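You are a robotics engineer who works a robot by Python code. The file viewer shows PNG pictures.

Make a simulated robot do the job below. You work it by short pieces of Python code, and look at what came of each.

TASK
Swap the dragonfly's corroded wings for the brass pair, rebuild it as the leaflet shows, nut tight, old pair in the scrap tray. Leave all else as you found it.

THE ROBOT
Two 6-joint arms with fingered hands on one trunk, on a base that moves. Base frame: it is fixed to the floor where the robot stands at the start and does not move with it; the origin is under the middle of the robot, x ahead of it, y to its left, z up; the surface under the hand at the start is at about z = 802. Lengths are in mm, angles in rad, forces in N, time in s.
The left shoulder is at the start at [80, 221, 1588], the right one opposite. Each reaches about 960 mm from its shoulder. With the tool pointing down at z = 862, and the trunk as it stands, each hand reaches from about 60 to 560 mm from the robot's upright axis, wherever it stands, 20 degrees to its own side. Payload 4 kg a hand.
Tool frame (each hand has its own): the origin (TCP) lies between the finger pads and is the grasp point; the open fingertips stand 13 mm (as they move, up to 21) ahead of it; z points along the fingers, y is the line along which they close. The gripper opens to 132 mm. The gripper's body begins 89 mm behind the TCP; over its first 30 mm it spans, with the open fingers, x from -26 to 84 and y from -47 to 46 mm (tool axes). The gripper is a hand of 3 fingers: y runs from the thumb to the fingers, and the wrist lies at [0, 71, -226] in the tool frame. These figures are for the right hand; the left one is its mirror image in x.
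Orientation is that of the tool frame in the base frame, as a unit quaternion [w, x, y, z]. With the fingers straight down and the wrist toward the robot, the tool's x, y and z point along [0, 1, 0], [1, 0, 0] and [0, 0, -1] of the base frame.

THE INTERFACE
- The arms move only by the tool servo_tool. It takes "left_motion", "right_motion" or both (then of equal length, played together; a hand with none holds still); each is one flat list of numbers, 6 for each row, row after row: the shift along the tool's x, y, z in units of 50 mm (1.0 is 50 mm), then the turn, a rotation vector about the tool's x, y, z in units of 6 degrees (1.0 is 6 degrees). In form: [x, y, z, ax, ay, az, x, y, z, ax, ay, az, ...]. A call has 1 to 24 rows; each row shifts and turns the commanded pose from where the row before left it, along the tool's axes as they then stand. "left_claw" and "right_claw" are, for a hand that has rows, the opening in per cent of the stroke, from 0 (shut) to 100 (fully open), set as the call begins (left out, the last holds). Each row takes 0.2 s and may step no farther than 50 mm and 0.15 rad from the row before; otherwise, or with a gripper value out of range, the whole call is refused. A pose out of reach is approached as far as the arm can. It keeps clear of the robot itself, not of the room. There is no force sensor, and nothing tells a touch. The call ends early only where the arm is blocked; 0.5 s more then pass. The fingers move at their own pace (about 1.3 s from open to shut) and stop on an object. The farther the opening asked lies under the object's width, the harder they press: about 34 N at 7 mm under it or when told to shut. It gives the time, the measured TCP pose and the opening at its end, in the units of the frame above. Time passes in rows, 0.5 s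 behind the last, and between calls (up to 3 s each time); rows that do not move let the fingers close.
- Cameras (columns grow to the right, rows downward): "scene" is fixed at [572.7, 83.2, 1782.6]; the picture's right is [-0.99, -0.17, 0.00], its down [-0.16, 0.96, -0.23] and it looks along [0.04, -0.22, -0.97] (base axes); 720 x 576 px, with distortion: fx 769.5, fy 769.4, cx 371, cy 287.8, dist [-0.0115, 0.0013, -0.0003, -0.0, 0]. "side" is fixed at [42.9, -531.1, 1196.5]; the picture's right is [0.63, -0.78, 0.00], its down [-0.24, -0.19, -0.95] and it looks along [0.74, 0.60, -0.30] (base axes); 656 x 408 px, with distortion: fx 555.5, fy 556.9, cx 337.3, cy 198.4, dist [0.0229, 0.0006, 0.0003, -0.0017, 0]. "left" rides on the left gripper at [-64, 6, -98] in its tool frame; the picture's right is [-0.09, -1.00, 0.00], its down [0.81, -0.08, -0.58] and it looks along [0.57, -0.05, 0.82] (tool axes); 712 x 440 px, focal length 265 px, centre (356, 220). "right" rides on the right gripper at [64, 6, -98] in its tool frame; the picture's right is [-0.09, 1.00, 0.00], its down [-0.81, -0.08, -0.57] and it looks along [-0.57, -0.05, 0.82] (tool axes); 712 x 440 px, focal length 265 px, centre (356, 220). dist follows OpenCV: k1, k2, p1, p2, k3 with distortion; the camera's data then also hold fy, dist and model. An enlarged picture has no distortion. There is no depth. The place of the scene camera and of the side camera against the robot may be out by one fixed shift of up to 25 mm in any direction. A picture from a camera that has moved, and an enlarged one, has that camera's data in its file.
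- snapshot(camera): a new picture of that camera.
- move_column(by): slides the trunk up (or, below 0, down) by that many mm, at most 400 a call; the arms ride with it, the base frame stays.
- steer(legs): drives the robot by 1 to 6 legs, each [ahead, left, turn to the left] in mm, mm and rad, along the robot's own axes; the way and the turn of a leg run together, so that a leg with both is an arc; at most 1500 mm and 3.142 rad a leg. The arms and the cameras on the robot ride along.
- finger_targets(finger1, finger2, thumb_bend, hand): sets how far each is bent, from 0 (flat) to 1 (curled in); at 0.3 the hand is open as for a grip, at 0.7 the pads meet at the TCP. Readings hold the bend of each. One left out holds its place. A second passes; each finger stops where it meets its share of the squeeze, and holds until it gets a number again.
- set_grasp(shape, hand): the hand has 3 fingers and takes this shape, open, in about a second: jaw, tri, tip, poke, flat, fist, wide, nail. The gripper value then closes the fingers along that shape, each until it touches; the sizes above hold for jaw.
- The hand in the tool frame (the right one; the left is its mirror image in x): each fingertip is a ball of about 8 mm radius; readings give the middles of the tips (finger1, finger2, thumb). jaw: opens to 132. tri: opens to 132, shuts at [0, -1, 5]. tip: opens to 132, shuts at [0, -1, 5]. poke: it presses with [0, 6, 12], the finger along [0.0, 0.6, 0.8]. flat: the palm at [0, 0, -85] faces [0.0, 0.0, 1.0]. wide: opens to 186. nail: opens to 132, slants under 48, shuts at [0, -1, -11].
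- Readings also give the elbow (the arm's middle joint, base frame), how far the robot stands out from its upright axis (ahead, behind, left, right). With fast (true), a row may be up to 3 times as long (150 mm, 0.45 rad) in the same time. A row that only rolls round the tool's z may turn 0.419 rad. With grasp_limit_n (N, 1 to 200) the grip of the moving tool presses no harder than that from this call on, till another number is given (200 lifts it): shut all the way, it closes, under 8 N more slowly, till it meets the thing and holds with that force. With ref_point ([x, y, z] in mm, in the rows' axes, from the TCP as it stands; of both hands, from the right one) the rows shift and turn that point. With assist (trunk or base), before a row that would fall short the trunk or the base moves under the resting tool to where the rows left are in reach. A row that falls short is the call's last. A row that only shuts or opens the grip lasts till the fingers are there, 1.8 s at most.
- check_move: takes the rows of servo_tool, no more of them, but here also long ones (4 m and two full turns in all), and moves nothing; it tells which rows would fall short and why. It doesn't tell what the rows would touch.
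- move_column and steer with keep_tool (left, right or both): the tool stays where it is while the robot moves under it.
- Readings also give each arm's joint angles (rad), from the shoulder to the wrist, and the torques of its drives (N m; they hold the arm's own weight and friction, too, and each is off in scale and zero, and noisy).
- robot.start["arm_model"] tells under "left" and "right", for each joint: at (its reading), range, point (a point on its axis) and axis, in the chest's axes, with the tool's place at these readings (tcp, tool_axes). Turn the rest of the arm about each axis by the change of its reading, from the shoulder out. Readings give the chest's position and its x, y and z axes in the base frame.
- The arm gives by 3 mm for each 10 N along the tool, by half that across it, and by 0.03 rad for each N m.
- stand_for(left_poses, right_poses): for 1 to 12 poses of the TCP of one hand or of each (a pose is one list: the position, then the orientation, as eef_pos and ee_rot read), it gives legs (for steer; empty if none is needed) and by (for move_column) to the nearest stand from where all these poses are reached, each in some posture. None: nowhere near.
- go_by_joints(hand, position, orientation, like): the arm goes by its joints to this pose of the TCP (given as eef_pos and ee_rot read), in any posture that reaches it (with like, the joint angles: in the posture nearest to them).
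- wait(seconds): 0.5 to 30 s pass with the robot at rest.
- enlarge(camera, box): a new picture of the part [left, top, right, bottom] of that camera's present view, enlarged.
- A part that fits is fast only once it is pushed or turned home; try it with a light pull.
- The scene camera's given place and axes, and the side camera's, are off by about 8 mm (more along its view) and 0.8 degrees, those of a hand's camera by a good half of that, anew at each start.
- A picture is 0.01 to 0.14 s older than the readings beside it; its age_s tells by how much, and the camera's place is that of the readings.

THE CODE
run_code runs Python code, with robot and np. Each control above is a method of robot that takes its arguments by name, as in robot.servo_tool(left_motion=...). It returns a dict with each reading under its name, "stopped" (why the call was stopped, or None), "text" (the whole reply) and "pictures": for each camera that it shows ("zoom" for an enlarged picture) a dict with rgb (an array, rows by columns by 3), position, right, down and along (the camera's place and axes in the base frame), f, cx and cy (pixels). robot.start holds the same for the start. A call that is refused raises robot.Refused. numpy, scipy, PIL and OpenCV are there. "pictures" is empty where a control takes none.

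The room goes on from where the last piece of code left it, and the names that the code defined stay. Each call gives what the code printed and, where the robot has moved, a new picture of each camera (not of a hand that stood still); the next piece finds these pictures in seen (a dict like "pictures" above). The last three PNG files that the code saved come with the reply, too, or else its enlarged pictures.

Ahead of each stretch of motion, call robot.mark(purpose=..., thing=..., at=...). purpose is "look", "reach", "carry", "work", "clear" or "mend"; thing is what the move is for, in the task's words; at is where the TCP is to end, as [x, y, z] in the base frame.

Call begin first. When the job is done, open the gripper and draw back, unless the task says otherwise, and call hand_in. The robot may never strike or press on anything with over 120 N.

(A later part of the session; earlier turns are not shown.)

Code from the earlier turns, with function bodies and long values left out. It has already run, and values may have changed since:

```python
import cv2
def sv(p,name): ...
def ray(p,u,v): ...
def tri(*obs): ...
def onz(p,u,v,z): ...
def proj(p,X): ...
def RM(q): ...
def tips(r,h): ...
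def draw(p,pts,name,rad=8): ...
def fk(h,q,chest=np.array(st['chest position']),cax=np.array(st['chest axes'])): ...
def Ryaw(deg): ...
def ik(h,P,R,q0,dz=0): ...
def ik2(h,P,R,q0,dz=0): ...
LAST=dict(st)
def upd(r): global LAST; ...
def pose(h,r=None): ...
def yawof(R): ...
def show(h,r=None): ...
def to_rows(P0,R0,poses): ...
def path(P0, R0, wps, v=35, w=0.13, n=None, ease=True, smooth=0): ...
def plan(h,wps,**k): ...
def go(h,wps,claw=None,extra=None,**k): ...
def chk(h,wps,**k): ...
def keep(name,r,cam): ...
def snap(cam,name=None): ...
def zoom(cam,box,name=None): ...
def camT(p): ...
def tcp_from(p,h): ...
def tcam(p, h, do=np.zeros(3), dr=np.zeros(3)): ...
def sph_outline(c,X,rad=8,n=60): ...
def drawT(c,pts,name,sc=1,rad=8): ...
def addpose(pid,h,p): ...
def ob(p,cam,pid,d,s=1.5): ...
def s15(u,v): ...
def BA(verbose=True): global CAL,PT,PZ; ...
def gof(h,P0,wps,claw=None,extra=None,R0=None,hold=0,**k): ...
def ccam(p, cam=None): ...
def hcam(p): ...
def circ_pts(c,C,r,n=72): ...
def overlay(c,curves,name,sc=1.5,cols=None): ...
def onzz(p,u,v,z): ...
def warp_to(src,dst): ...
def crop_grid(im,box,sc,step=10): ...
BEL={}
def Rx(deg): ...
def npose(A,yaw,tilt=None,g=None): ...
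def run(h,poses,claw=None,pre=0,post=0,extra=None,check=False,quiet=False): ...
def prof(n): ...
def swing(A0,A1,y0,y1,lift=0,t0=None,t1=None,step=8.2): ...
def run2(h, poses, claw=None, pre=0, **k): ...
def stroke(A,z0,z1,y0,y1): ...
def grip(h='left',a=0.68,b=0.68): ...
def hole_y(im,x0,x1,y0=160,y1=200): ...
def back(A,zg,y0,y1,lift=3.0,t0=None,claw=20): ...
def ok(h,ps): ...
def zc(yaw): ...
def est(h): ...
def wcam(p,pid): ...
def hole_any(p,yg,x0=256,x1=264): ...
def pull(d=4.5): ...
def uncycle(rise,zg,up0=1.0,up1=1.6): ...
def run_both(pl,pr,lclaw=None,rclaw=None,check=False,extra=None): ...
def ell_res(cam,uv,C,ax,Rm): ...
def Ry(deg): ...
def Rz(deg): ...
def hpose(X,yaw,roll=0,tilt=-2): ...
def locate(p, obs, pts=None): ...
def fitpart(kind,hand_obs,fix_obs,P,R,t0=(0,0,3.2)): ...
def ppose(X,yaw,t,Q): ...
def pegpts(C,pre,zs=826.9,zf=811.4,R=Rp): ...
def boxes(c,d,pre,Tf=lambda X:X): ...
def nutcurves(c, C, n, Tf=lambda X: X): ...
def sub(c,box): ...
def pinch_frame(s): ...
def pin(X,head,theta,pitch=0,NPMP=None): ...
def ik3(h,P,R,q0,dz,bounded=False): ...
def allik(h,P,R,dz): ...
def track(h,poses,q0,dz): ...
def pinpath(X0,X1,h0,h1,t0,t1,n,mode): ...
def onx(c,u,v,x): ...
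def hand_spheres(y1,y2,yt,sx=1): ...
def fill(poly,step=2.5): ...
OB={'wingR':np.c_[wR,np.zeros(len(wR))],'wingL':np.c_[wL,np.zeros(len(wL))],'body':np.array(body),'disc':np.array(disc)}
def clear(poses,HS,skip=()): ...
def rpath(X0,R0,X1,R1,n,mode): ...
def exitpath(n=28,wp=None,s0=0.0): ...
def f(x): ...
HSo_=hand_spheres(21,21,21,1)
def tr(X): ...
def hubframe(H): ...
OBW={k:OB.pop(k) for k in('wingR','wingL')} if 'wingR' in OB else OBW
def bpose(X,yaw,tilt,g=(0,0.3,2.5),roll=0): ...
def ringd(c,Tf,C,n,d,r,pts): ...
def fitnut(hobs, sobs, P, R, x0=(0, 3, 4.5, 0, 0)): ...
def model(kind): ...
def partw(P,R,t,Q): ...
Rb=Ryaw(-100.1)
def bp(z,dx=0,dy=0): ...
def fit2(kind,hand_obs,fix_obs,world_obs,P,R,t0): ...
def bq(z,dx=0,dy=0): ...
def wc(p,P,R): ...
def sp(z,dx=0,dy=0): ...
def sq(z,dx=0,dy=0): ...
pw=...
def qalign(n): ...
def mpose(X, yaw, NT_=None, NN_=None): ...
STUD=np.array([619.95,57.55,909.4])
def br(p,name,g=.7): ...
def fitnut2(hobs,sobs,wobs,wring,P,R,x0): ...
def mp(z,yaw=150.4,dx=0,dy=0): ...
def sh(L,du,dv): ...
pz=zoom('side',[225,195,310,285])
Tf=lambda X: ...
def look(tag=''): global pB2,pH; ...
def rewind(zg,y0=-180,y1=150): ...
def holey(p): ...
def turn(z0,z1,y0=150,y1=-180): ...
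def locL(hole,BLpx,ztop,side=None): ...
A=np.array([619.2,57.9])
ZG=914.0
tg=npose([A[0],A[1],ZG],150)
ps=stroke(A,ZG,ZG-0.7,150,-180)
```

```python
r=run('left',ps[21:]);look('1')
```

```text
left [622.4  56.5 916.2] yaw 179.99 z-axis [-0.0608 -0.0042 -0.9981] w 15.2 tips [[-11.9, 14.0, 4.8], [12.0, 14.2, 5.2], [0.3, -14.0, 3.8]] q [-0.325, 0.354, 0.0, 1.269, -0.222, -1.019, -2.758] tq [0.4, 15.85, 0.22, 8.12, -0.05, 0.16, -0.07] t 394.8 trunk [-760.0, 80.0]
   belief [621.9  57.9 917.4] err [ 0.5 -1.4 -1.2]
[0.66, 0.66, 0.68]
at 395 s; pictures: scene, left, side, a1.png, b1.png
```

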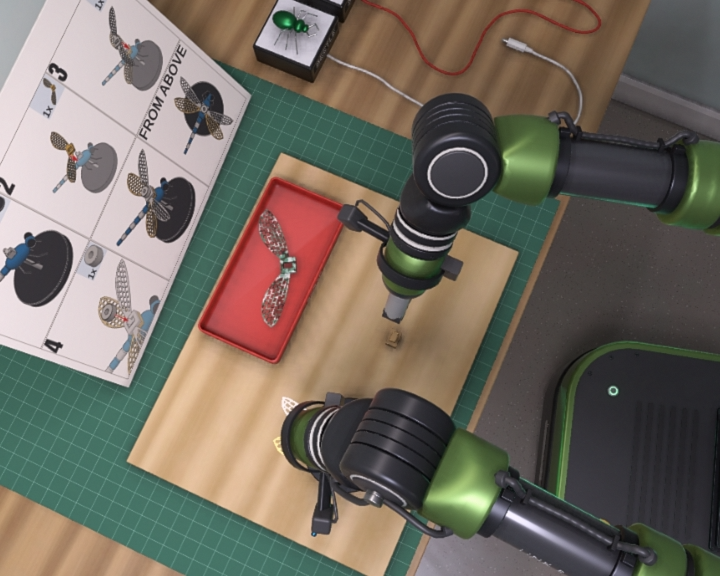

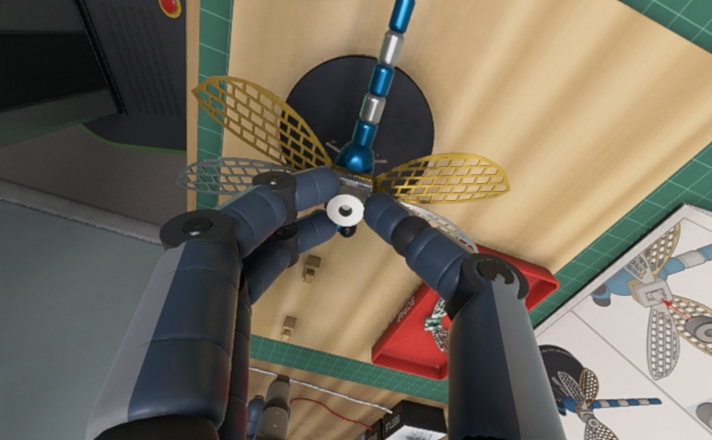

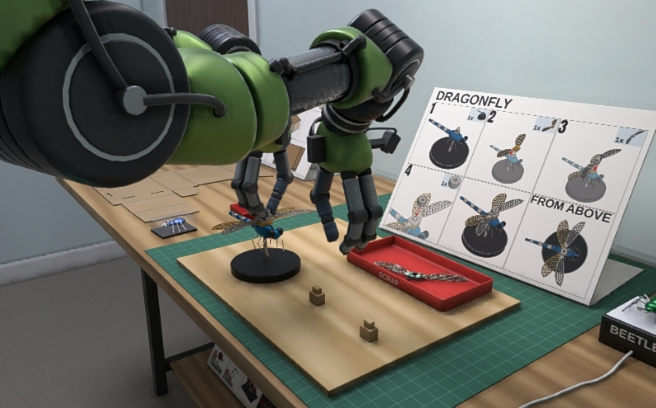

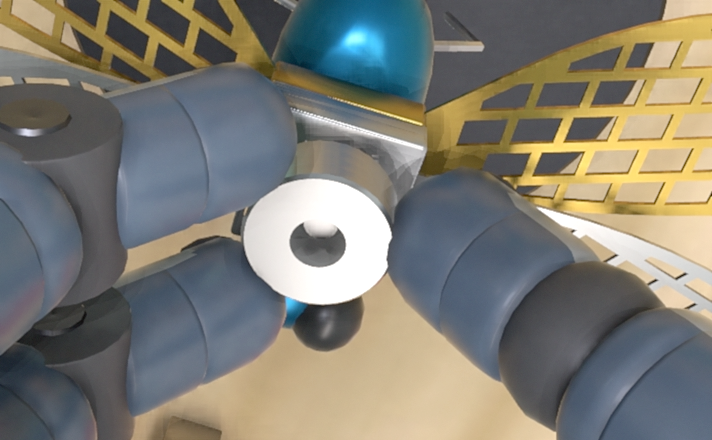

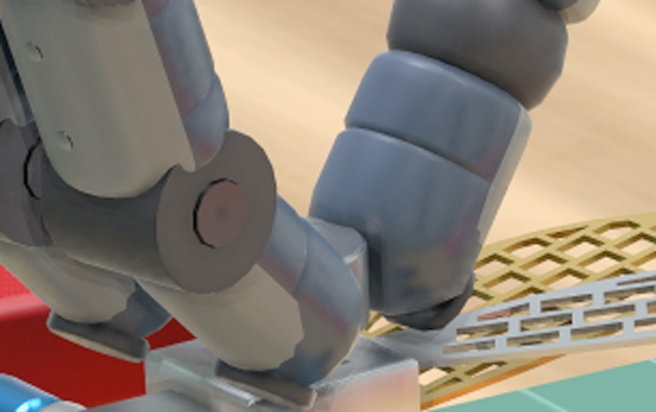

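```python
cs=ccam(pw,'scene');cd=ccam(pz,'side')
LEG={}
for k,a,b in (('kFR',(570,187),(310,232)),('fFR',(563,95),(336,275)),('kFL',(230,62),(398,204)),('kMR',(515,325),(285,216)),('fMR',(503,263),(305,260))):
    X,e=tri((cs,*a),(cd,*b));LEG[k]=X;print(k,X,e,(Rb.T@(X-STUD)).round(1))
def mir(X): l=Rb.T@(X-STUD);l[0]*=-1;return STUD+Rb@l
legs=[]
for k,f in (('kFR','fFR'),('kMR','fMR')):
    for s in np.linspace(0,1,8): X=LEG[k]+(LEG[f]-LEG[k])*s;legs+=[np.r_[X,1.2],np.r_[mir(X),1.2]]
OB['legs']=np.array(legs)
OB['eyes']=np.array([np.r_[STUD+Rb@[a,31.4,25.4],6.3] for a in(-7.5,7.5)])
sw=[]
for s in np.linspace(0.1,1,14):
    for w in (-1,0,1):
        for a in (-1,1): sw.append(np.r_[STUD+Rb@[a*85*s,22*s+w*11*np.sin(np.pi*min(s*.9+.1,1))**.7,10.2],1])
OB['silver']=np.array(sw);OB.update(OBW)
OB['pegs']=np.array([[586,-79.7,826,13],[556.4,-191.5,826,13]])
LS=[]
for yaw in range(-150,151,15):
    P,R=npose([620,57.5,911.5],yaw);LS.append(np.c_[P+HSo_[:,:3]@R.T,HSo_[:,3]])
OB['left']=np.vstack(LS)
HC=hand_spheres(13,13,10,-1);HC[[0,6,7,13],1]-=4.5
def holdpose(phi,yaw,pitch,roll,rad=46,dz=0):
    R=Ryaw(yaw)@Ry(roll)@Rx(pitch)
    tips=np.array([[12,8.5,5],[-12,8.5,5]])@R.T;i=tips[:,2].argmin();c=tips.mean(0) if abs(roll)<3 else tips[i]
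    X=np.array([STUD[0]+rad*np.cos(np.radians(phi)),STUD[1]+rad*np.sin(np.radians(phi)),826+9.7+dz])
    return X-c,R
print(Ryaw(-100)@Rx(50)@[0,0,1.])
res=[]
for phi in (-100,-115,-130,-145):
  for dy in (-20,0,20):
    for pitch in (35,45,55):
        P,R=holdpose(phi,phi+dy,pitch,0,44)
        cl=clear([(P,R)],HC,skip=('disc',));m=min(v[0] for v in cl.values());k=min(cl,key=lambda k:cl[k][0])
        ps_=path(*BEL['right'],[(P,R)],n=12);Q,info=track('right',ps_,LAST['right_joint angles'],-80)
        print(phi,phi+dy,pitch,m,k,cl[k],{k_:float(v) for k_,v in info.items()},Q[-1].round(2))
```

```text
kFR [598.3  38.8 864.1] [0.3, 0.3] [-18.   22.3  45.3]
fFR [600.7  29.4 850.2] [0.2, 0.2] [-14.   31.1  59.2]
kFL [634.   32.2 864.7] [0.2, 0.2] [18.3 22.5 44.7]
kMR [601.2  53.4 865.3] [0.0, 0.0] [-17.7   7.4  44.1]
fMR [603.8  47.2 849.9] [0.0, 0.0] [-14.1  13.   59.5]
[ 0.13302222  0.75440651 -0.64278761]
-100 -120 35 -12.8 body (-12.8, 0, 16) {'cost': 0.0, 'margin': 0.57, 'sing': 0.84, 'elb': 0.85, 'step': 0.14} [-0.17  0.31  0.    0.85  1.59 -0.84  1.24]
-100 -120 45 -5.9 body (-5.9, 0, 16) {'cost': 0.0, 'margin': 0.57, 'sing': 0.95, 'elb': 0.67, 'step': 0.18} [-0.13  0.34  0.    0.67  1.87 -0.98  0.95]
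-100 -120 55 -1.6 body (-1.6, 0, 15) {'cost': 0.000151, 'margin': 0.57, 'sing': 1.04, 'elb': 0.22, 'step': 0.27} [-0.1   0.52  0.    0.22  2.11 -1.23  0.61]
-100 -100 35 -14.3 body (-14.3, 0, 16) {'cost': 2.5e-05, 'margin': 0.56, 'sing': 1.18, 'elb': 0.22, 'step': 0.21} [-0.11  0.67  0.    0.22  1.54 -1.18  0.93]
-100 -100 45 -6.0 body (-6.0, 0, 16) {'cost': 0.003166, 'margin': 0.56, 'sing': 1.25, 'elb': 0.22, 'step': 0.46} [-0.08  0.63  0.    0.22  1.67 -1.27  0.83]
-100 -100 55 -1.7 body (-1.7, 0, 15) {'cost': 0.013768, 'margin': 0.56, 'sing': 1.29, 'elb': 0.22, 'step': 0.37} [-0.05  0.59  0.    0.22  1.78 -1.35  0.76]
-100 -80 35 -12.8 body (-12.8, 0, 16) {'cost': 0.01312, 'margin': 0.55, 'sing': 1.35, 'elb': 0.22, 'step': 0.43} [-0.11  0.72  0.    0.22  1.32 -1.35  0.91]
-100 -80 45 -5.9 body (-5.9, 0, 16) {'cost': 0.029467, 'margin': 0.55, 'sing': 1.41, 'elb': 0.22, 'step': 0.35} [-0.08  0.69  0.    0.22  1.43 -1.42  0.85]
-100 -80 55 -1.6 body (-1.6, 0, 15) {'cost': 0.055245, 'margin': 0.52, 'sing': 1.43, 'elb': 0.22, 'step': 0.37} [-0.05  0.66  0.    0.22  1.53 -1.49  0.81]
-115 -135 35 -13.5 eyes (-13.5, 0, 16) {'cost': 0.0, 'margin': 0.58, 'sing': 0.5, 'elb': 1.05, 'step': 0.19} [-0.27  0.17  0.    1.05  1.68 -0.5   1.3 ]
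-115 -135 45 -6.8 eyes (-6.8, 0, 16) {'cost': 0.0, 'margin': 0.58, 'sing': 0.64, 'elb': 0.94, 'step': 0.26} [-0.24  0.16  0.    0.94  2.11 -0.65  0.88]
-115 -135 55 -0.8 legs (-0.8, 0, 14) {'cost': 0.0, 'margin': 0.48, 'sing': 0.77, 'elb': 0.72, 'step': 0.28} [-0.22  0.22  0.    0.72  2.38 -0.89  0.59]
-115 -115 35 -15.0 eyes (-15.0, 0, 16) {'cost': 0.0, 'margin': 0.57, 'sing': 0.93, 'elb': 0.83, 'step': 0.13} [-0.16  0.32  0.    0.83  1.55 -0.93  1.24]
-115 -115 45 -6.9 eyes (-6.9, 0, 16) {'cost': 0.0, 'margin': 0.57, 'sing': 1.03, 'elb': 0.64, 'step': 0.16} [-0.12  0.36  0.    0.64  1.81 -1.06  0.97]
-115 -115 55 -4.2 legs (-4.2, 0, 14) {'cost': 0.000429, 'margin': 0.57, 'sing': 1.1, 'elb': 0.22, 'step': 0.41} [-0.09  0.53  0.    0.22  2.03 -1.28  0.65]
-115 -95 35 -12.2 eyes (-12.2, 0, 16) {'cost': 0.000187, 'margin': 0.56, 'sing': 1.24, 'elb': 0.22, 'step': 0.29} [-0.11  0.67  0.    0.22  1.49 -1.24  0.92]
-115 -95 45 -7.9 legs (-7.9, 0, 14) {'cost': 0.004482, 'margin': 0.56, 'sing': 1.3, 'elb': 0.22, 'step': 0.41} [-0.08  0.64  0.    0.22  1.61 -1.32  0.84]
-115 -95 55 -7.1 legs (-7.1, 0, 14) {'cost': 0.016657, 'margin': 0.56, 'sing': 1.33, 'elb': 0.22, 'step': 0.48} [-0.05  0.6   0.    0.22  1.72 -1.4   0.77]
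-130 -150 35 -12.4 left (-12.4, 0, 18) {'cost': 0.0, 'margin': 0.58, 'sing': 0.13, 'elb': 1.13, 'step': 0.45} [-0.41  0.1   0.    1.13  2.15 -0.13  0.96]
-130 -150 45 -8.0 legs (-8.0, 0, 14) {'cost': 0.0, 'margin': 0.06, 'sing': 0.31, 'elb': 1.04, 'step': 0.57} [-0.4   0.08  0.    1.04  2.8  -0.38  0.31]
-130 -150 55 -8.4 legs (-8.4, 0, 14) {'cost': 0.0, 'margin': -0.08, 'sing': 0.47, 'elb': 0.86, 'step': 0.48} [-0.39  0.12  0.    0.86  2.94 -0.69  0.17]
-130 -130 35 -12.2 left (-12.2, 0, 18) {'cost': 0.0, 'margin': 0.57, 'sing': 0.59, 'elb': 1.04, 'step': 0.17} [-0.26  0.17  0.    1.04  1.63 -0.59  1.32]
-130 -130 45 -6.1 legs (-6.1, 0, 14) {'cost': 0.0, 'margin': 0.57, 'sing': 0.72, 'elb': 0.93, 'step': 0.23} [-0.22  0.17  0.    0.93  2.01 -0.73  0.94]
-130 -130 55 -7.3 legs (-7.3, 0, 14) {'cost': 0.0, 'margin': 0.58, 'sing': 0.85, 'elb': 0.7, 'step': 0.25} [-0.19  0.23  0.    0.7   2.27 -0.96  0.66]
-130 -110 35 -12.1 left (-12.1, 0, 18) {'cost': 0.0, 'margin': 0.56, 'sing': 1.01, 'elb': 0.8, 'step': 0.12} [-0.16  0.34  0.    0.8   1.52 -1.01  1.22]
-130 -110 45 -2.9 legs (-2.9, 0, 14) {'cost': 0.0, 'margin': 0.57, 'sing': 1.1, 'elb': 0.58, 'step': 0.15} [-0.11  0.4   0.    0.58  1.76 -1.14  0.96]
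-130 -110 55 -4.1 legs (-4.1, 0, 14) {'cost': 0.001056, 'margin': 0.57, 'sing': 1.16, 'elb': 0.22, 'step': 0.35} [-0.09  0.54  0.    0.22  1.95 -1.31  0.68]
-145 -165 35 -12.4 left (-12.4, 0, 18) {'cost': 0.0, 'margin': -2.01, 'sing': 0.13, 'elb': 1.13, 'step': 1.36} [-0.56  0.1   0.    1.13 -1.79 -0.29  5.02]
-145 -165 45 -3.7 silver (-3.7, 0, 17) {'cost': 0.0, 'margin': -1.03, 'sing': 0.05, 'elb': 1.03, 'step': 1.53} [-0.58  0.09  0.    1.03  3.89 -0.47 -0.67]
-145 -165 55 -2.2 legs (-2.2, 0, 14) {'cost': 0.0, 'margin': -0.78, 'sing': 0.22, 'elb': 0.85, 'step': 1.12} [-0.6   0.13  0.    0.85  3.64 -0.75 -0.41]
-145 -145 35 -12.2 left (-12.2, 0, 18) {'cost': 0.0, 'margin': 0.58, 'sing': 0.22, 'elb': 1.14, 'step': 0.31} [-0.4   0.1   0.    1.14  1.88 -0.22  1.19]
-145 -145 45 -2.5 silver (-2.5, 0, 17) {'cost': 0.0, 'margin': 0.31, 'sing': 0.39, 'elb': 1.04, 'step': 0.44} [-0.38  0.08  0.    1.04  2.55 -0.42  0.53]
-145 -145 55 0.2 legs (0.2, 0, 14) {'cost': 0.0, 'margin': 0.09, 'sing': 0.55, 'elb': 0.86, 'step': 0.42} [-0.37  0.12  0.    0.86  2.77 -0.72  0.31]
-145 -125 35 -12.1 left (-12.1, 0, 18) {'cost': 0.0, 'margin': 0.57, 'sing': 0.68, 'elb': 1.02, 'step': 0.15} [-0.25  0.18  0.    1.02  1.6  -0.68  1.32]
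-145 -125 45 -1.4 silver (-1.4, 0, 17) {'cost': 0.0, 'margin': 0.57, 'sing': 0.8, 'elb': 0.9, 'step': 0.2} [-0.21  0.19  0.    0.9   1.94 -0.81  0.98]
-145 -125 55 3.2 legs (3.2, 0, 14) {'cost': 0.0, 'margin': 0.57, 'sing': 0.92, 'elb': 0.66, 'step': 0.22} [-0.18  0.26  0.    0.66  2.19 -1.03  0.71]
at 395 s; pictures: none, as the robot has not moved
```

```python
for k in ('left','legs','eyes','silver','pegs'): OB['_'+k]=OB.pop(k)
OBX={k:OB.pop(k) for k in list(OB) if k.startswith('_')}
A=np.array([619.3,58.0]);ZG=913.3
ps=back(A,ZG,-180,150,lift=3.0)
robot.mark(purpose='reach',thing='nut',at=ps[-1][0].tolist())
r=run2('left',ps,claw=20,pre=1,extra=dict(grasp_limit_n=200));look()
def tailpos():
    p=zoom('scene',[300,510,340,545]);im=p['rgb'].astype(float)
    m=(im[...,2]>im[...,0]+25);ys,xs=np.nonzero(m);k=ys>ys.max()-90
    X=onzz(ccam(p,'scene'),xs[k].mean(),ys[k].mean(),880);return X
T0=tailpos();print(T0,np.degrees(np.arctan2(*(STUD-T0)[1::-1])))
def eyes():
    p=zoom('side',[262,220,292,242]);return p
br(eyes(),'c.png');None
```

```text
left [620.2  56.3 916.4] yaw 149.90 z-axis [-0.0537  0.0291 -0.9981] w 26.6 tips [[-11.5, 20.3, 5.2], [12.4, 20.5, 4.5], [0.1, -22.2, 4.5]] q [-0.271, 0.347, 0.0, 1.278, 0.178, -1.009, 2.84] tq [-0.21, 16.68, 0.06, 8.21, 0.02, 0.5, 0.02] t 405.0 trunk [-760.0, 80.0]
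   belief [621.6  56.7 917.4] err [-1.4 -0.4 -1. ]
[0.62, 0.62, 0.62]
[655.13684803 175.78502558 880.        ] -106.57305168941402
at 405 s; pictures: scene, left, side, a.png, b.png, c.png
```

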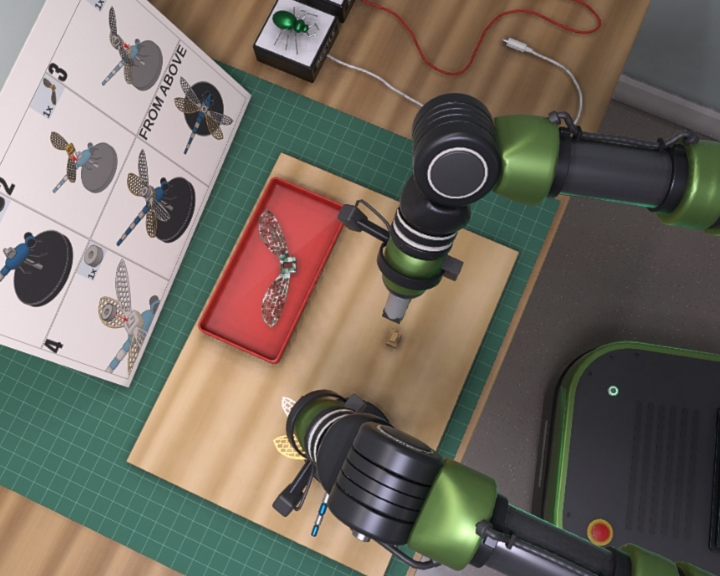

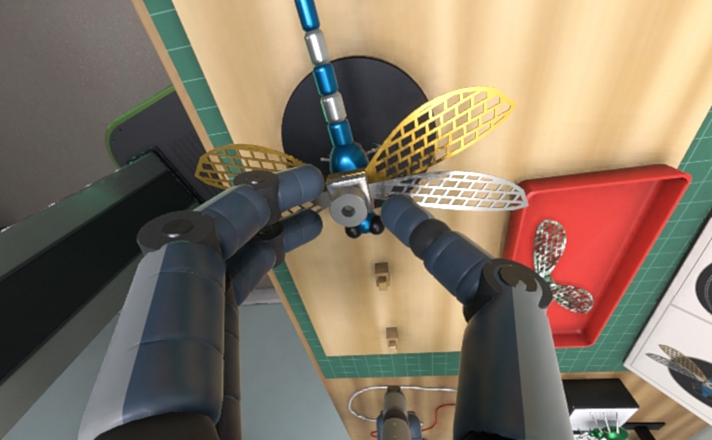

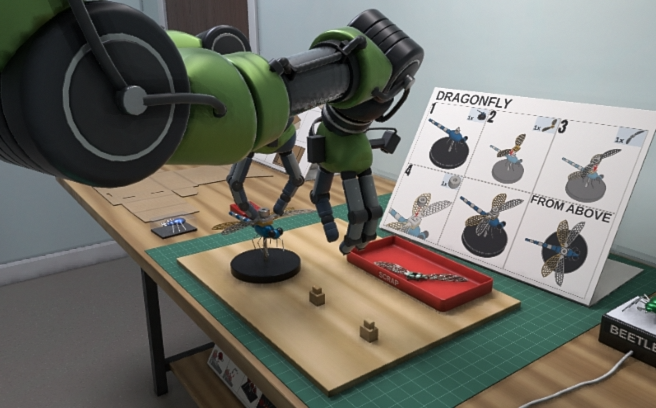

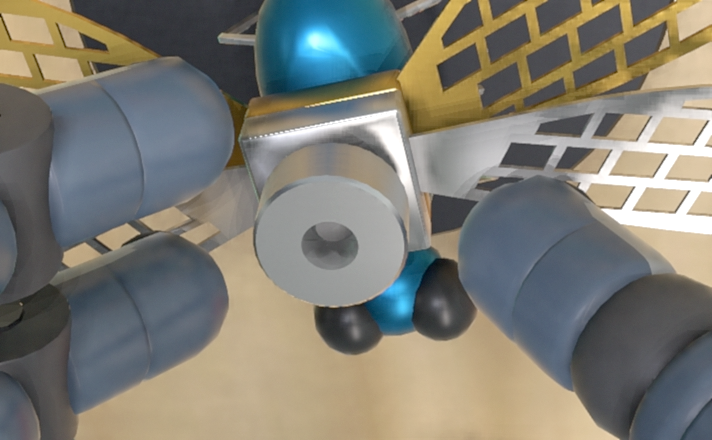

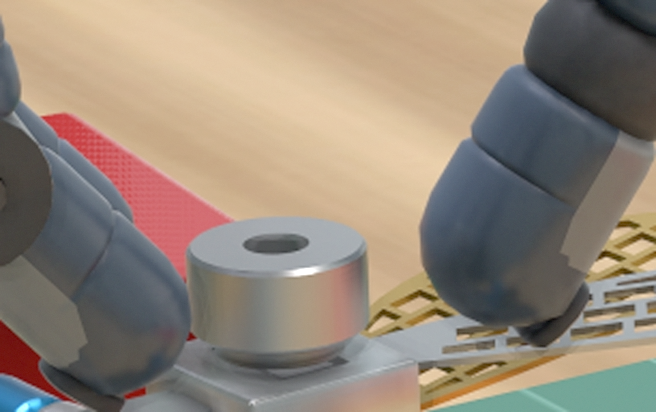

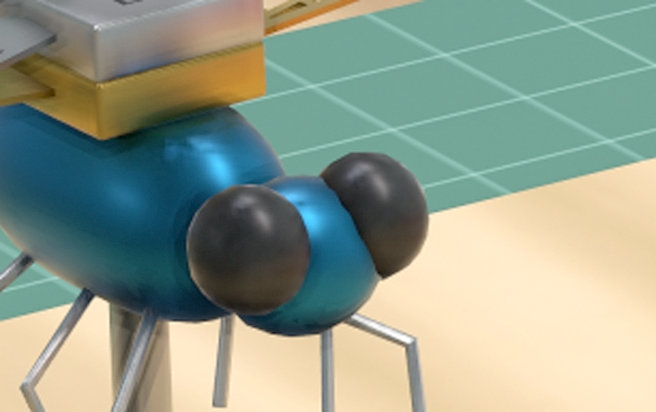

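```python
pq=zoom('side',[250,195,290,228],'a.png');print(hole_any(pq,176))
cq=ccam(pq,'side')
for z in (913.4,912.65): print(z,proj(cq,[619.8,57.6,z]))
pg=zoom('side',[260,208,272,218]);br(pg,'b.png');None
```

```text
179.0224562798092
913.4 [248.60363945 179.85982685]
912.65 [248.8386174 185.5519718]
at 405 s; pictures: a.png, b.png
```

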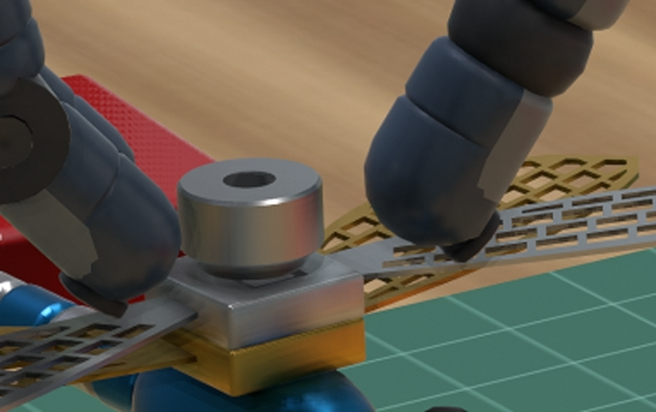

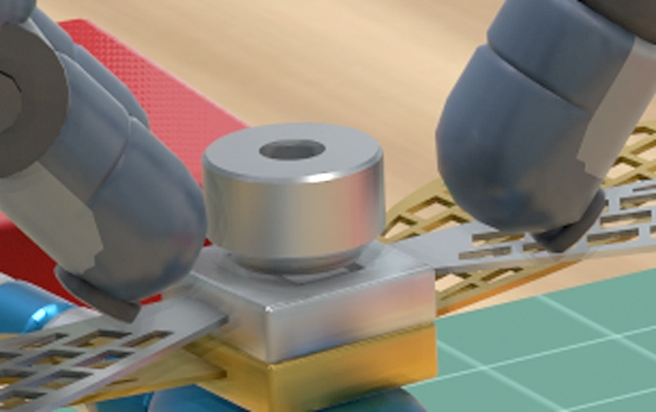

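```python
E0=eyes()['rgb']
def headshift():
    e=eyes()['rgb'];g=lambda a:cv2.cvtColor(a,cv2.COLOR_RGB2GRAY).astype(np.float32)
    out=[]
    for (x0,y0,x1,y1) in ((185,150,440,340),(105,330,180,405)):
        m=cv2.matchTemplate(g(e),g(E0)[y0:y1,x0:x1],cv2.TM_CCOEFF_NORMED);_,v,_,(x,y)=cv2.minMaxLoc(m);out.append((x-x0,y-y0,round(v,2)))
    return out
A=np.array([619.7,57.9]);YAW=150
def step(dy,z=None):
    global YAW
    n=int(np.ceil(dy/8.2));z=ZG if z is None else z
    ps=[npose([A[0],A[1],z+zc(y)],y) for y in np.linspace(YAW,YAW-dy,n+1)[1:]]
    r=run('left',ps,quiet=True);YAW-=dy
    hs=headshift();pq=zoom('side',[250,195,290,228])
    print('yaw',YAW,'read %.1f'%yawof(pose('left')[1]),'head',hs,'tips',LAST['left_fingertips'],'tq',LAST['left_joint torques'][4:],'z',pose('left')[0],'hole %.1f'%hole_any(pq,178))
    return hs
robot.mark(purpose='work',thing='nut',at=npose([A[0],A[1],ZG],0)[0].tolist())
grip('left',0.68,0.68)
hs=step(65,ZG-0.1)
look()
```

```text
left [621.2  56.1 917.3] yaw 149.90 z-axis [-0.0492  0.0293 -0.9984] w 12.5 tips [[-12.2, 12.1, 6.3], [12.1, 11.8, 5.7], [-0.5, -13.3, 4.0]] q [-0.272, 0.349, 0.0, 1.278, 0.176, -1.007, 2.84] tq [0.38, 15.66, -0.08, 7.02, -0.02, -0.06, 0.03] t 406.3 trunk [-760.0, 80.0]
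yaw 85 read 85.2 head [(0, 0, 0.98), (0, 0, 0.97)] tips [[-12.2, 12.1, 6.3], [12.1, 10.5, 5.4], [-0.5, -13.3, 4.0]] tq [0.35, -0.52, 0.06] z [618.3  53.8 916.1] hole 180.9
[0.67, 0.68, 0.68]
at 408 s; pictures: scene, left, side, a.png, b.png
```

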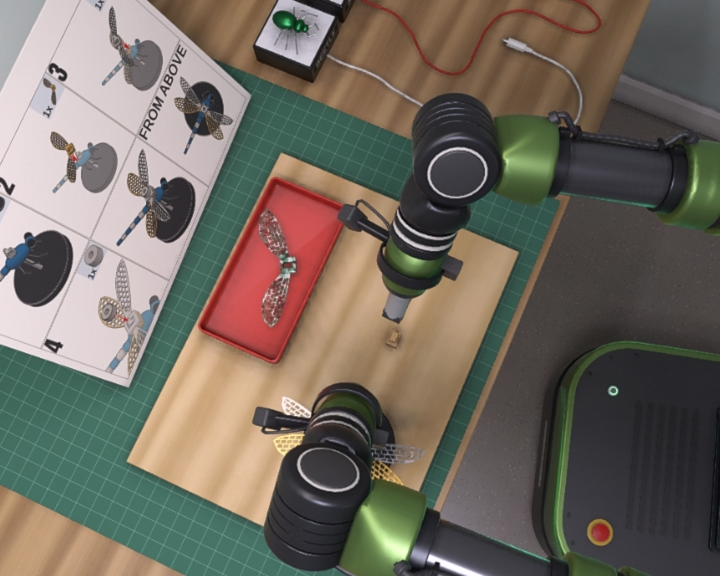

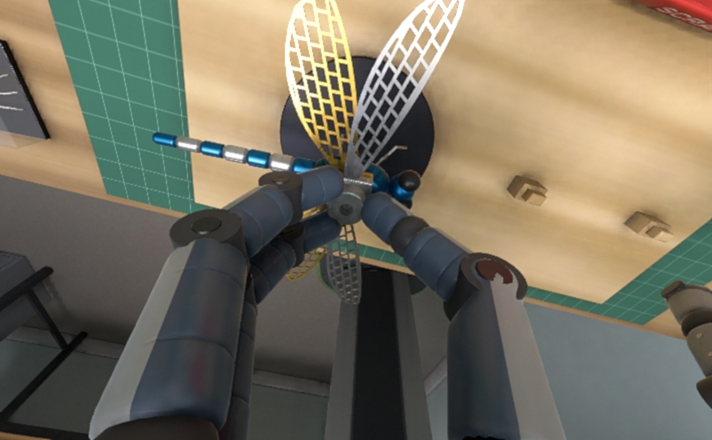

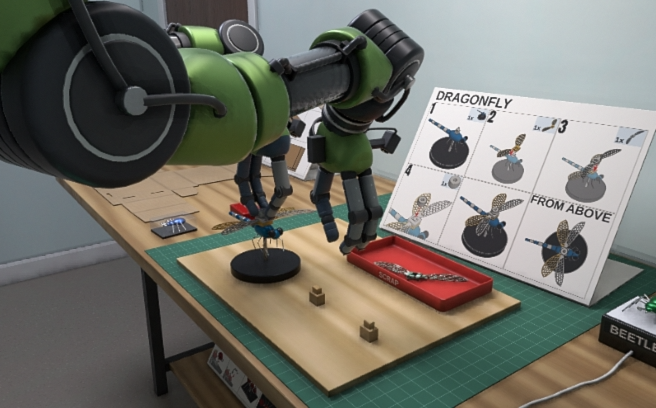

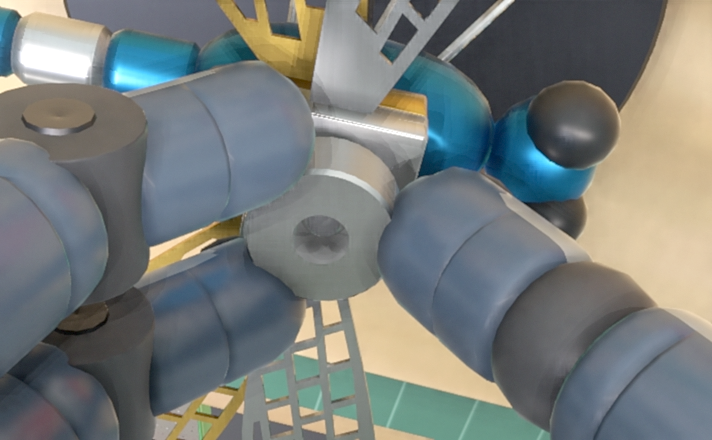

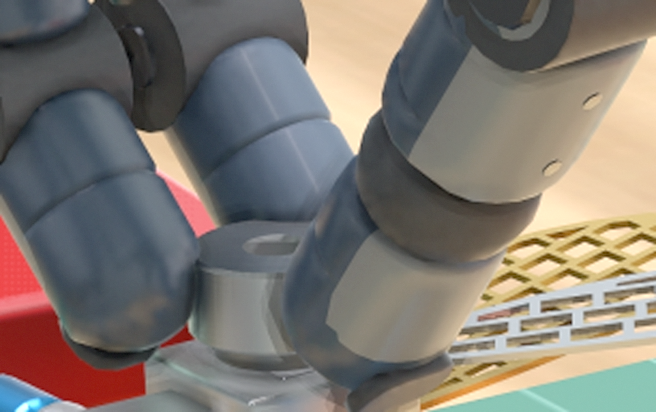

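```python
for i in range(4):
    hs=step(20,ZG-0.3-0.06*i)
    t=np.array(LAST['left_fingertips'])
    if max(abs(hs[0][0]),abs(hs[0][1]))>=4 or t[:2,1].min()<8.5: break
look()
```

```text
yaw 65 read 64.7 head [(0, 0, 0.99), (0, -1, 0.99)] tips [[-11.8, 13.0, 4.9], [12.1, 11.7, 4.8], [-0.2, -14.0, 4.3]] tq [0.17, -0.4, 0.0] z [618.7  55.3 916.1] hole nan
yaw 45 read 44.7 head [(0, 0, 0.99), (0, -1, 0.99)] tips [[-11.5, 12.5, 6.1], [12.4, 12.9, 4.9], [0.8, -12.4, 3.6]] tq [0.48, -0.29, -0.05] z [617.4  54.4 916.3] hole 182.3
yaw 25 read 24.8 head [(0, 0, 1.0), (0, -1, 0.99)] tips [[-12.1, 12.4, 5.7], [11.9, 12.3, 5.8], [0.1, -12.9, 5.0]] tq [0.4, 0.06, -0.25] z [616.3  55.9 916.4] hole 178.4
yaw 5 read 4.9 head [(0, 0, 0.99), (0, -1, 0.99)] tips [[-11.7, 12.8, 5.3], [12.2, 12.9, 4.5], [0.1, -12.9, 5.0]] tq [0.08, 0.17, -0.14] z [616.6  56.1 915.6] hole 182.7
[0.67, 0.67, 0.68]
at 414 s; pictures: scene, left, side, a.png, b.png
```

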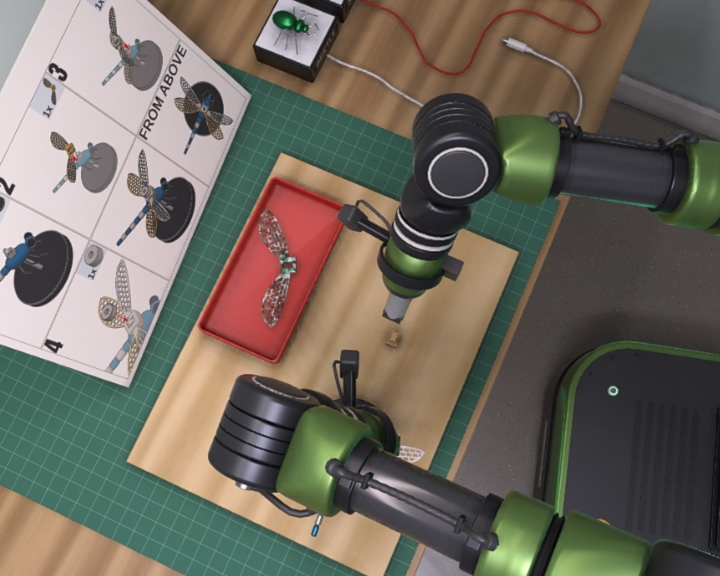

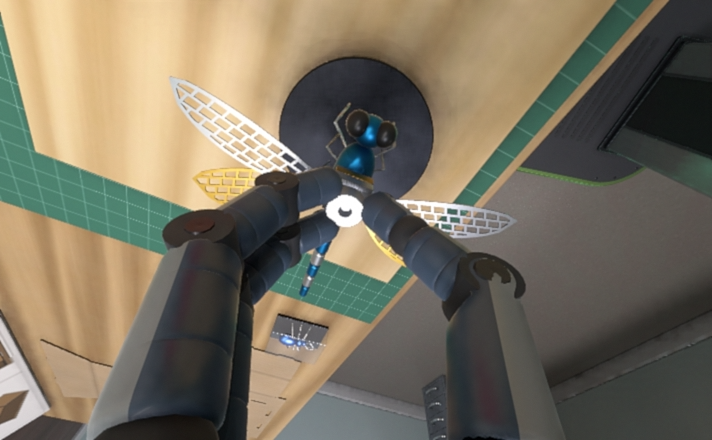

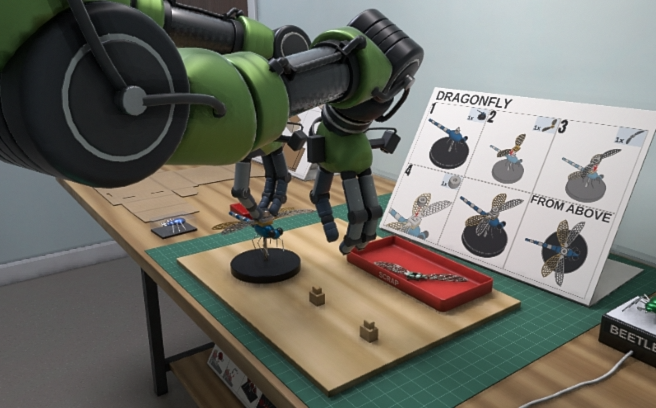

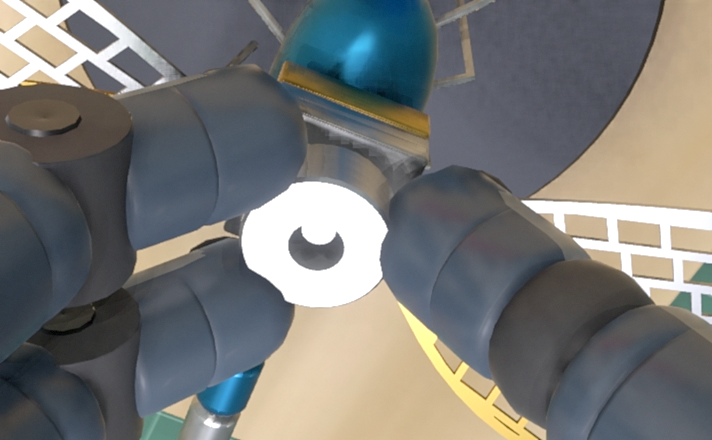

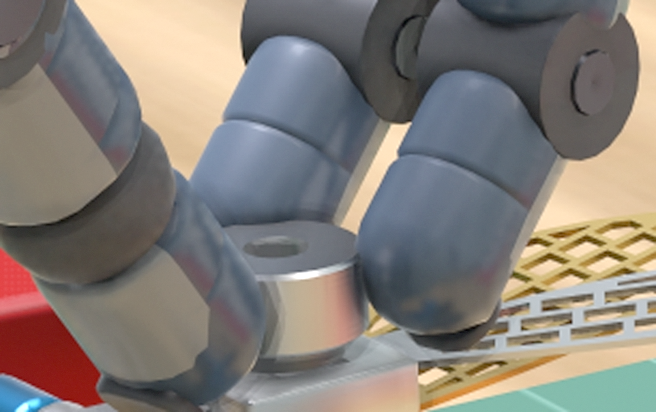

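```python
for i in range(5):
    hs=step(20,ZG-0.5-0.03*i)
    t=np.array(LAST['left_fingertips'])
    if max(abs(hs[0][0]),abs(hs[0][1]))>=4 or t[:2,1].min()<8.5: break
look()
```

```text
yaw -15 read -15.0 head [(0, 0, 0.99), (0, 0, 1.0)] tips [[-11.9, 11.9, 5.0], [12.2, 12.9, 4.5], [-0.4, -13.2, 4.0]] tq [0.07, 0.05, -0.17] z [616.3  56.5 915.3] hole 180.4
yaw -35 read -35.1 head [(0, 0, 0.99), (0, 0, 1.0)] tips [[-11.9, 11.9, 5.0], [12.2, 12.9, 4.5], [-0.4, -13.2, 4.0]] tq [-0.11, -0.03, -0.06] z [616.5  58.7 916. ] hole 182.2
yaw -55 read -55.0 head [(0, 0, 0.98), (0, 0, 1.0)] tips [[-11.9, 11.9, 5.0], [12.2, 12.9, 4.5], [-0.4, -13.2, 4.0]] tq [-0.17, -0.08, -0.09] z [617.8  58.9 915.3] hole 182.9
yaw -75 read -74.9 head [(0, 0, 0.99), (0, 0, 0.99)] tips [[-11.9, 11.9, 5.0], [12.2, 12.9, 4.5], [-0.4, -13.2, 4.0]] tq [0.04, 0.01, -0.12] z [619.4  60.4 915.4] hole nan
yaw -95 read -94.9 head [(0, 0, 0.98), (1, -3, 0.98)] tips [[-11.9, 11.9, 5.0], [12.2, 12.9, 4.5], [-0.4, -13.2, 4.0]] tq [-0.01, 0.15, -0.07] z [619.4  58.4 915.7] hole 186.5
[0.68, 0.67, 0.67]
at 420 s; pictures: scene, left, side, a.png, b.png
```

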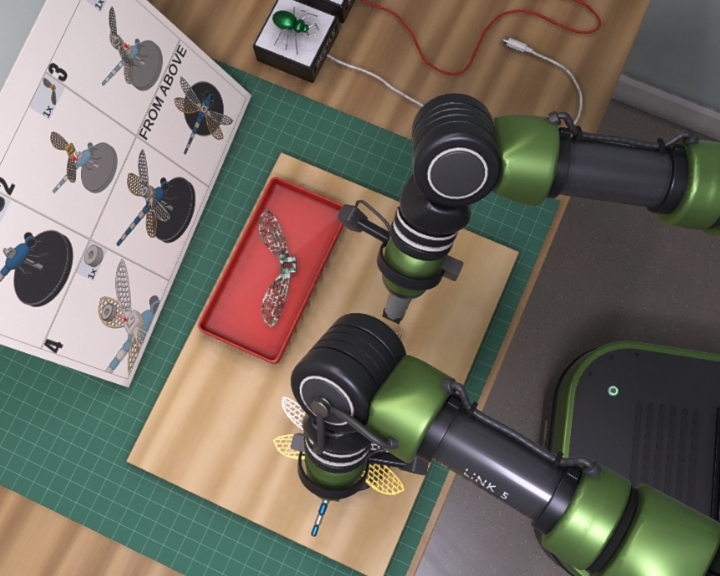

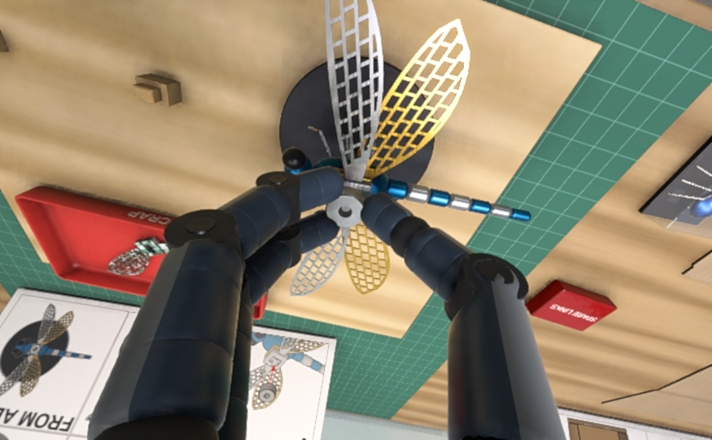

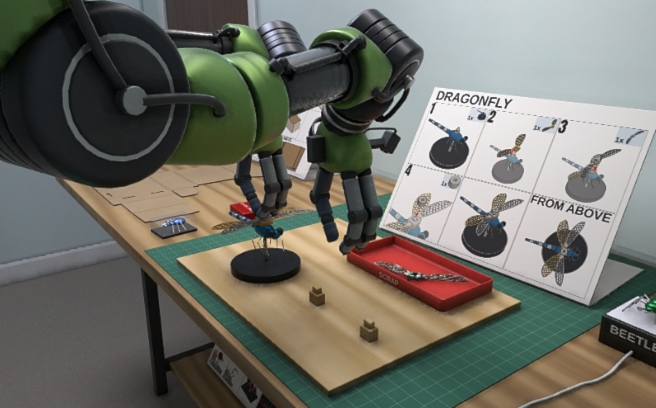

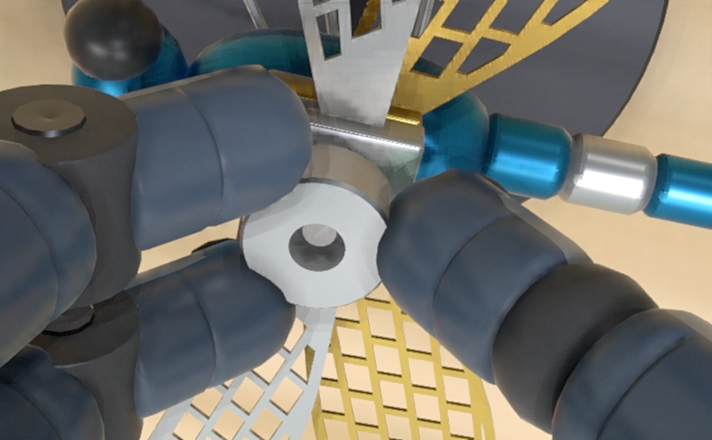

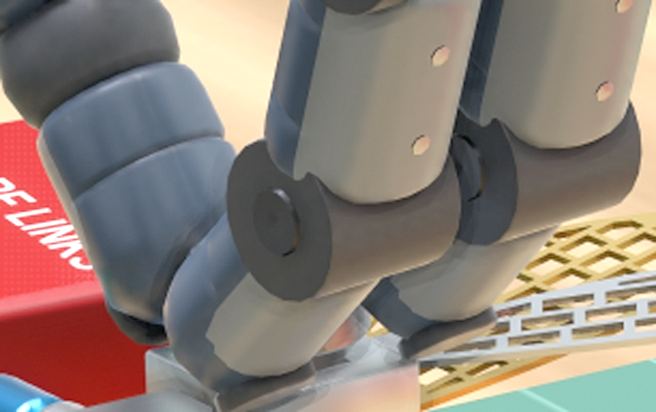

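```python
for i in range(4):
    hs=step(20,ZG-0.65-0.03*i)
    t=np.array(LAST['left_fingertips'])
    if max(abs(hs[0][0]),abs(hs[0][1]))>=4 or t[:2,1].min()<8.5: break
look()
```

```text
yaw -115 read -115.1 head [(0, 0, 0.99), (0, 0, 0.99)] tips [[-11.9, 11.9, 5.0], [12.2, 12.9, 4.5], [-0.4, -13.2, 4.0]] tq [0.02, -0.32, -0.24] z [618.7  59.7 915.6] hole nan
yaw -135 read -134.7 head [(1, 0, 0.99), (1, 0, 0.98)] tips [[-11.9, 11.9, 5.0], [12.2, 12.9, 4.5], [-0.4, -13.2, 4.0]] tq [0.08, 0.11, -0.02] z [620.3  59.1 916.2] hole 166.6
yaw -155 read -154.7 head [(0, 0, 0.99), (0, 0, 1.0)] tips [[-11.9, 11.9, 5.0], [12.2, 12.9, 4.5], [-0.4, -13.2, 4.0]] tq [0.06, -0.08, -0.11] z [622.1  58.  915.5] hole nan
yaw -175 read -174.6 head [(0, 1, 0.99), (0, -1, 0.99)] tips [[-11.9, 11.9, 5.0], [12.2, 12.9, 4.5], [-0.4, -13.2, 4.0]] tq [0.1, 0.0, -0.07] z [622.4  57.4 915.7] hole nan
[0.68, 0.67, 0.67]
at 424 s; pictures: scene, left, side, a.png, b.png
```

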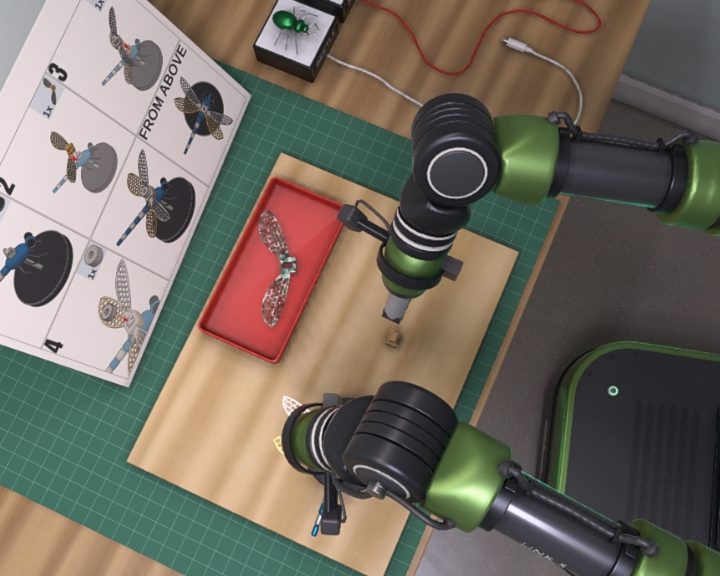

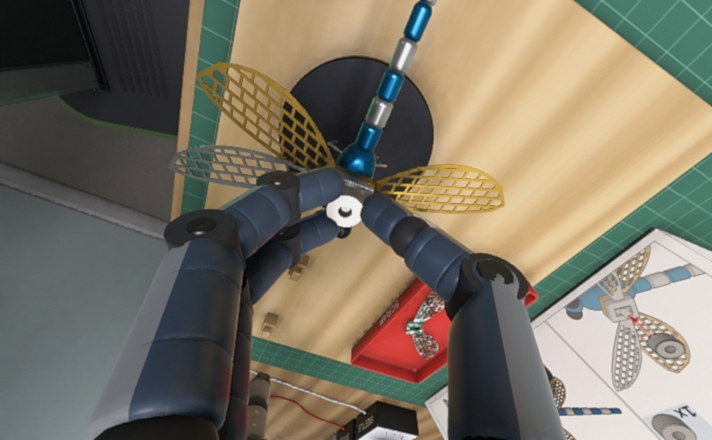

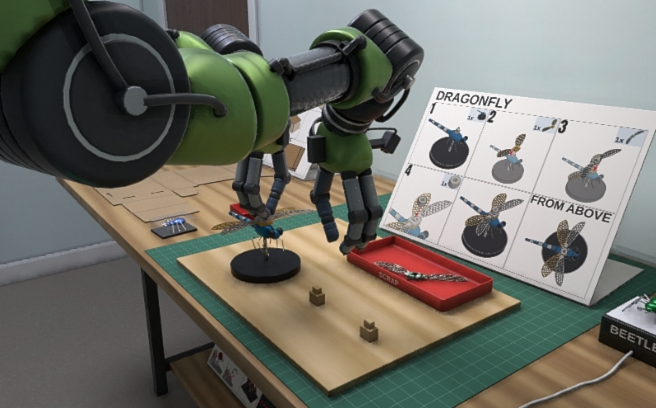

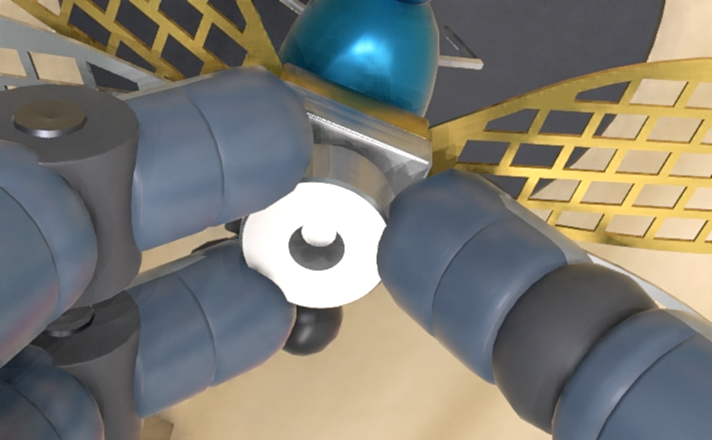

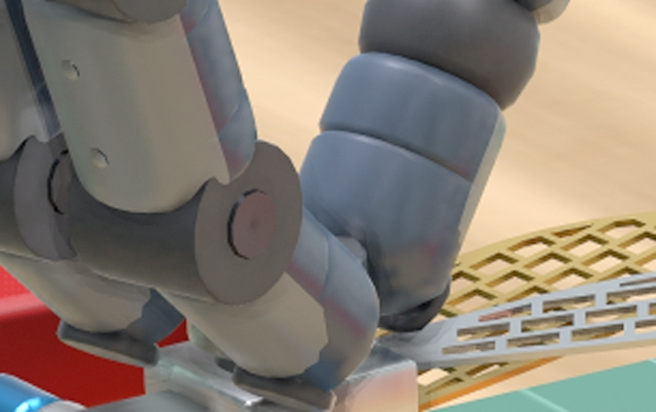

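```python
ZG=912.9
ps=back(A,ZG,YAW,-10,lift=3.0)
robot.mark(purpose='reach',thing='nut',at=ps[-1][0].tolist())
r=run2('left',ps,claw=20,pre=1);YAW=-10;look()
pq=zoom('side',[250,195,290,228]);print(hole_any(pq,182));pg=zoom('side',[260,208,272,218]);br(pg,'c.png');print(headshift())
```

```text
left [617.   57.7 916.7] yaw -10.23 z-axis [ 0.0558 -0.0107 -0.9984] w 26.5 tips [[-12.2, 21.4, 5.1], [12.4, 20.8, 5.6], [-0.5, -21.8, 4.6]] q [-0.286, 0.791, 0.0, 0.529, 0.07, -1.953, 0.113] tq [0.92, 22.66, 0.21, 6.18, 0.08, -0.4, 0.02] t 429.1 trunk [-760.0, 80.0]
   belief [617.1  58.4 917.7] err [-0.1 -0.7 -1. ]
[0.62, 0.62, 0.62]
185.72087263216295
[(0, 0, 0.99), (0, 0, 0.99)]
at 429 s; pictures: scene, left, side, a.png, b.png, c.png
```

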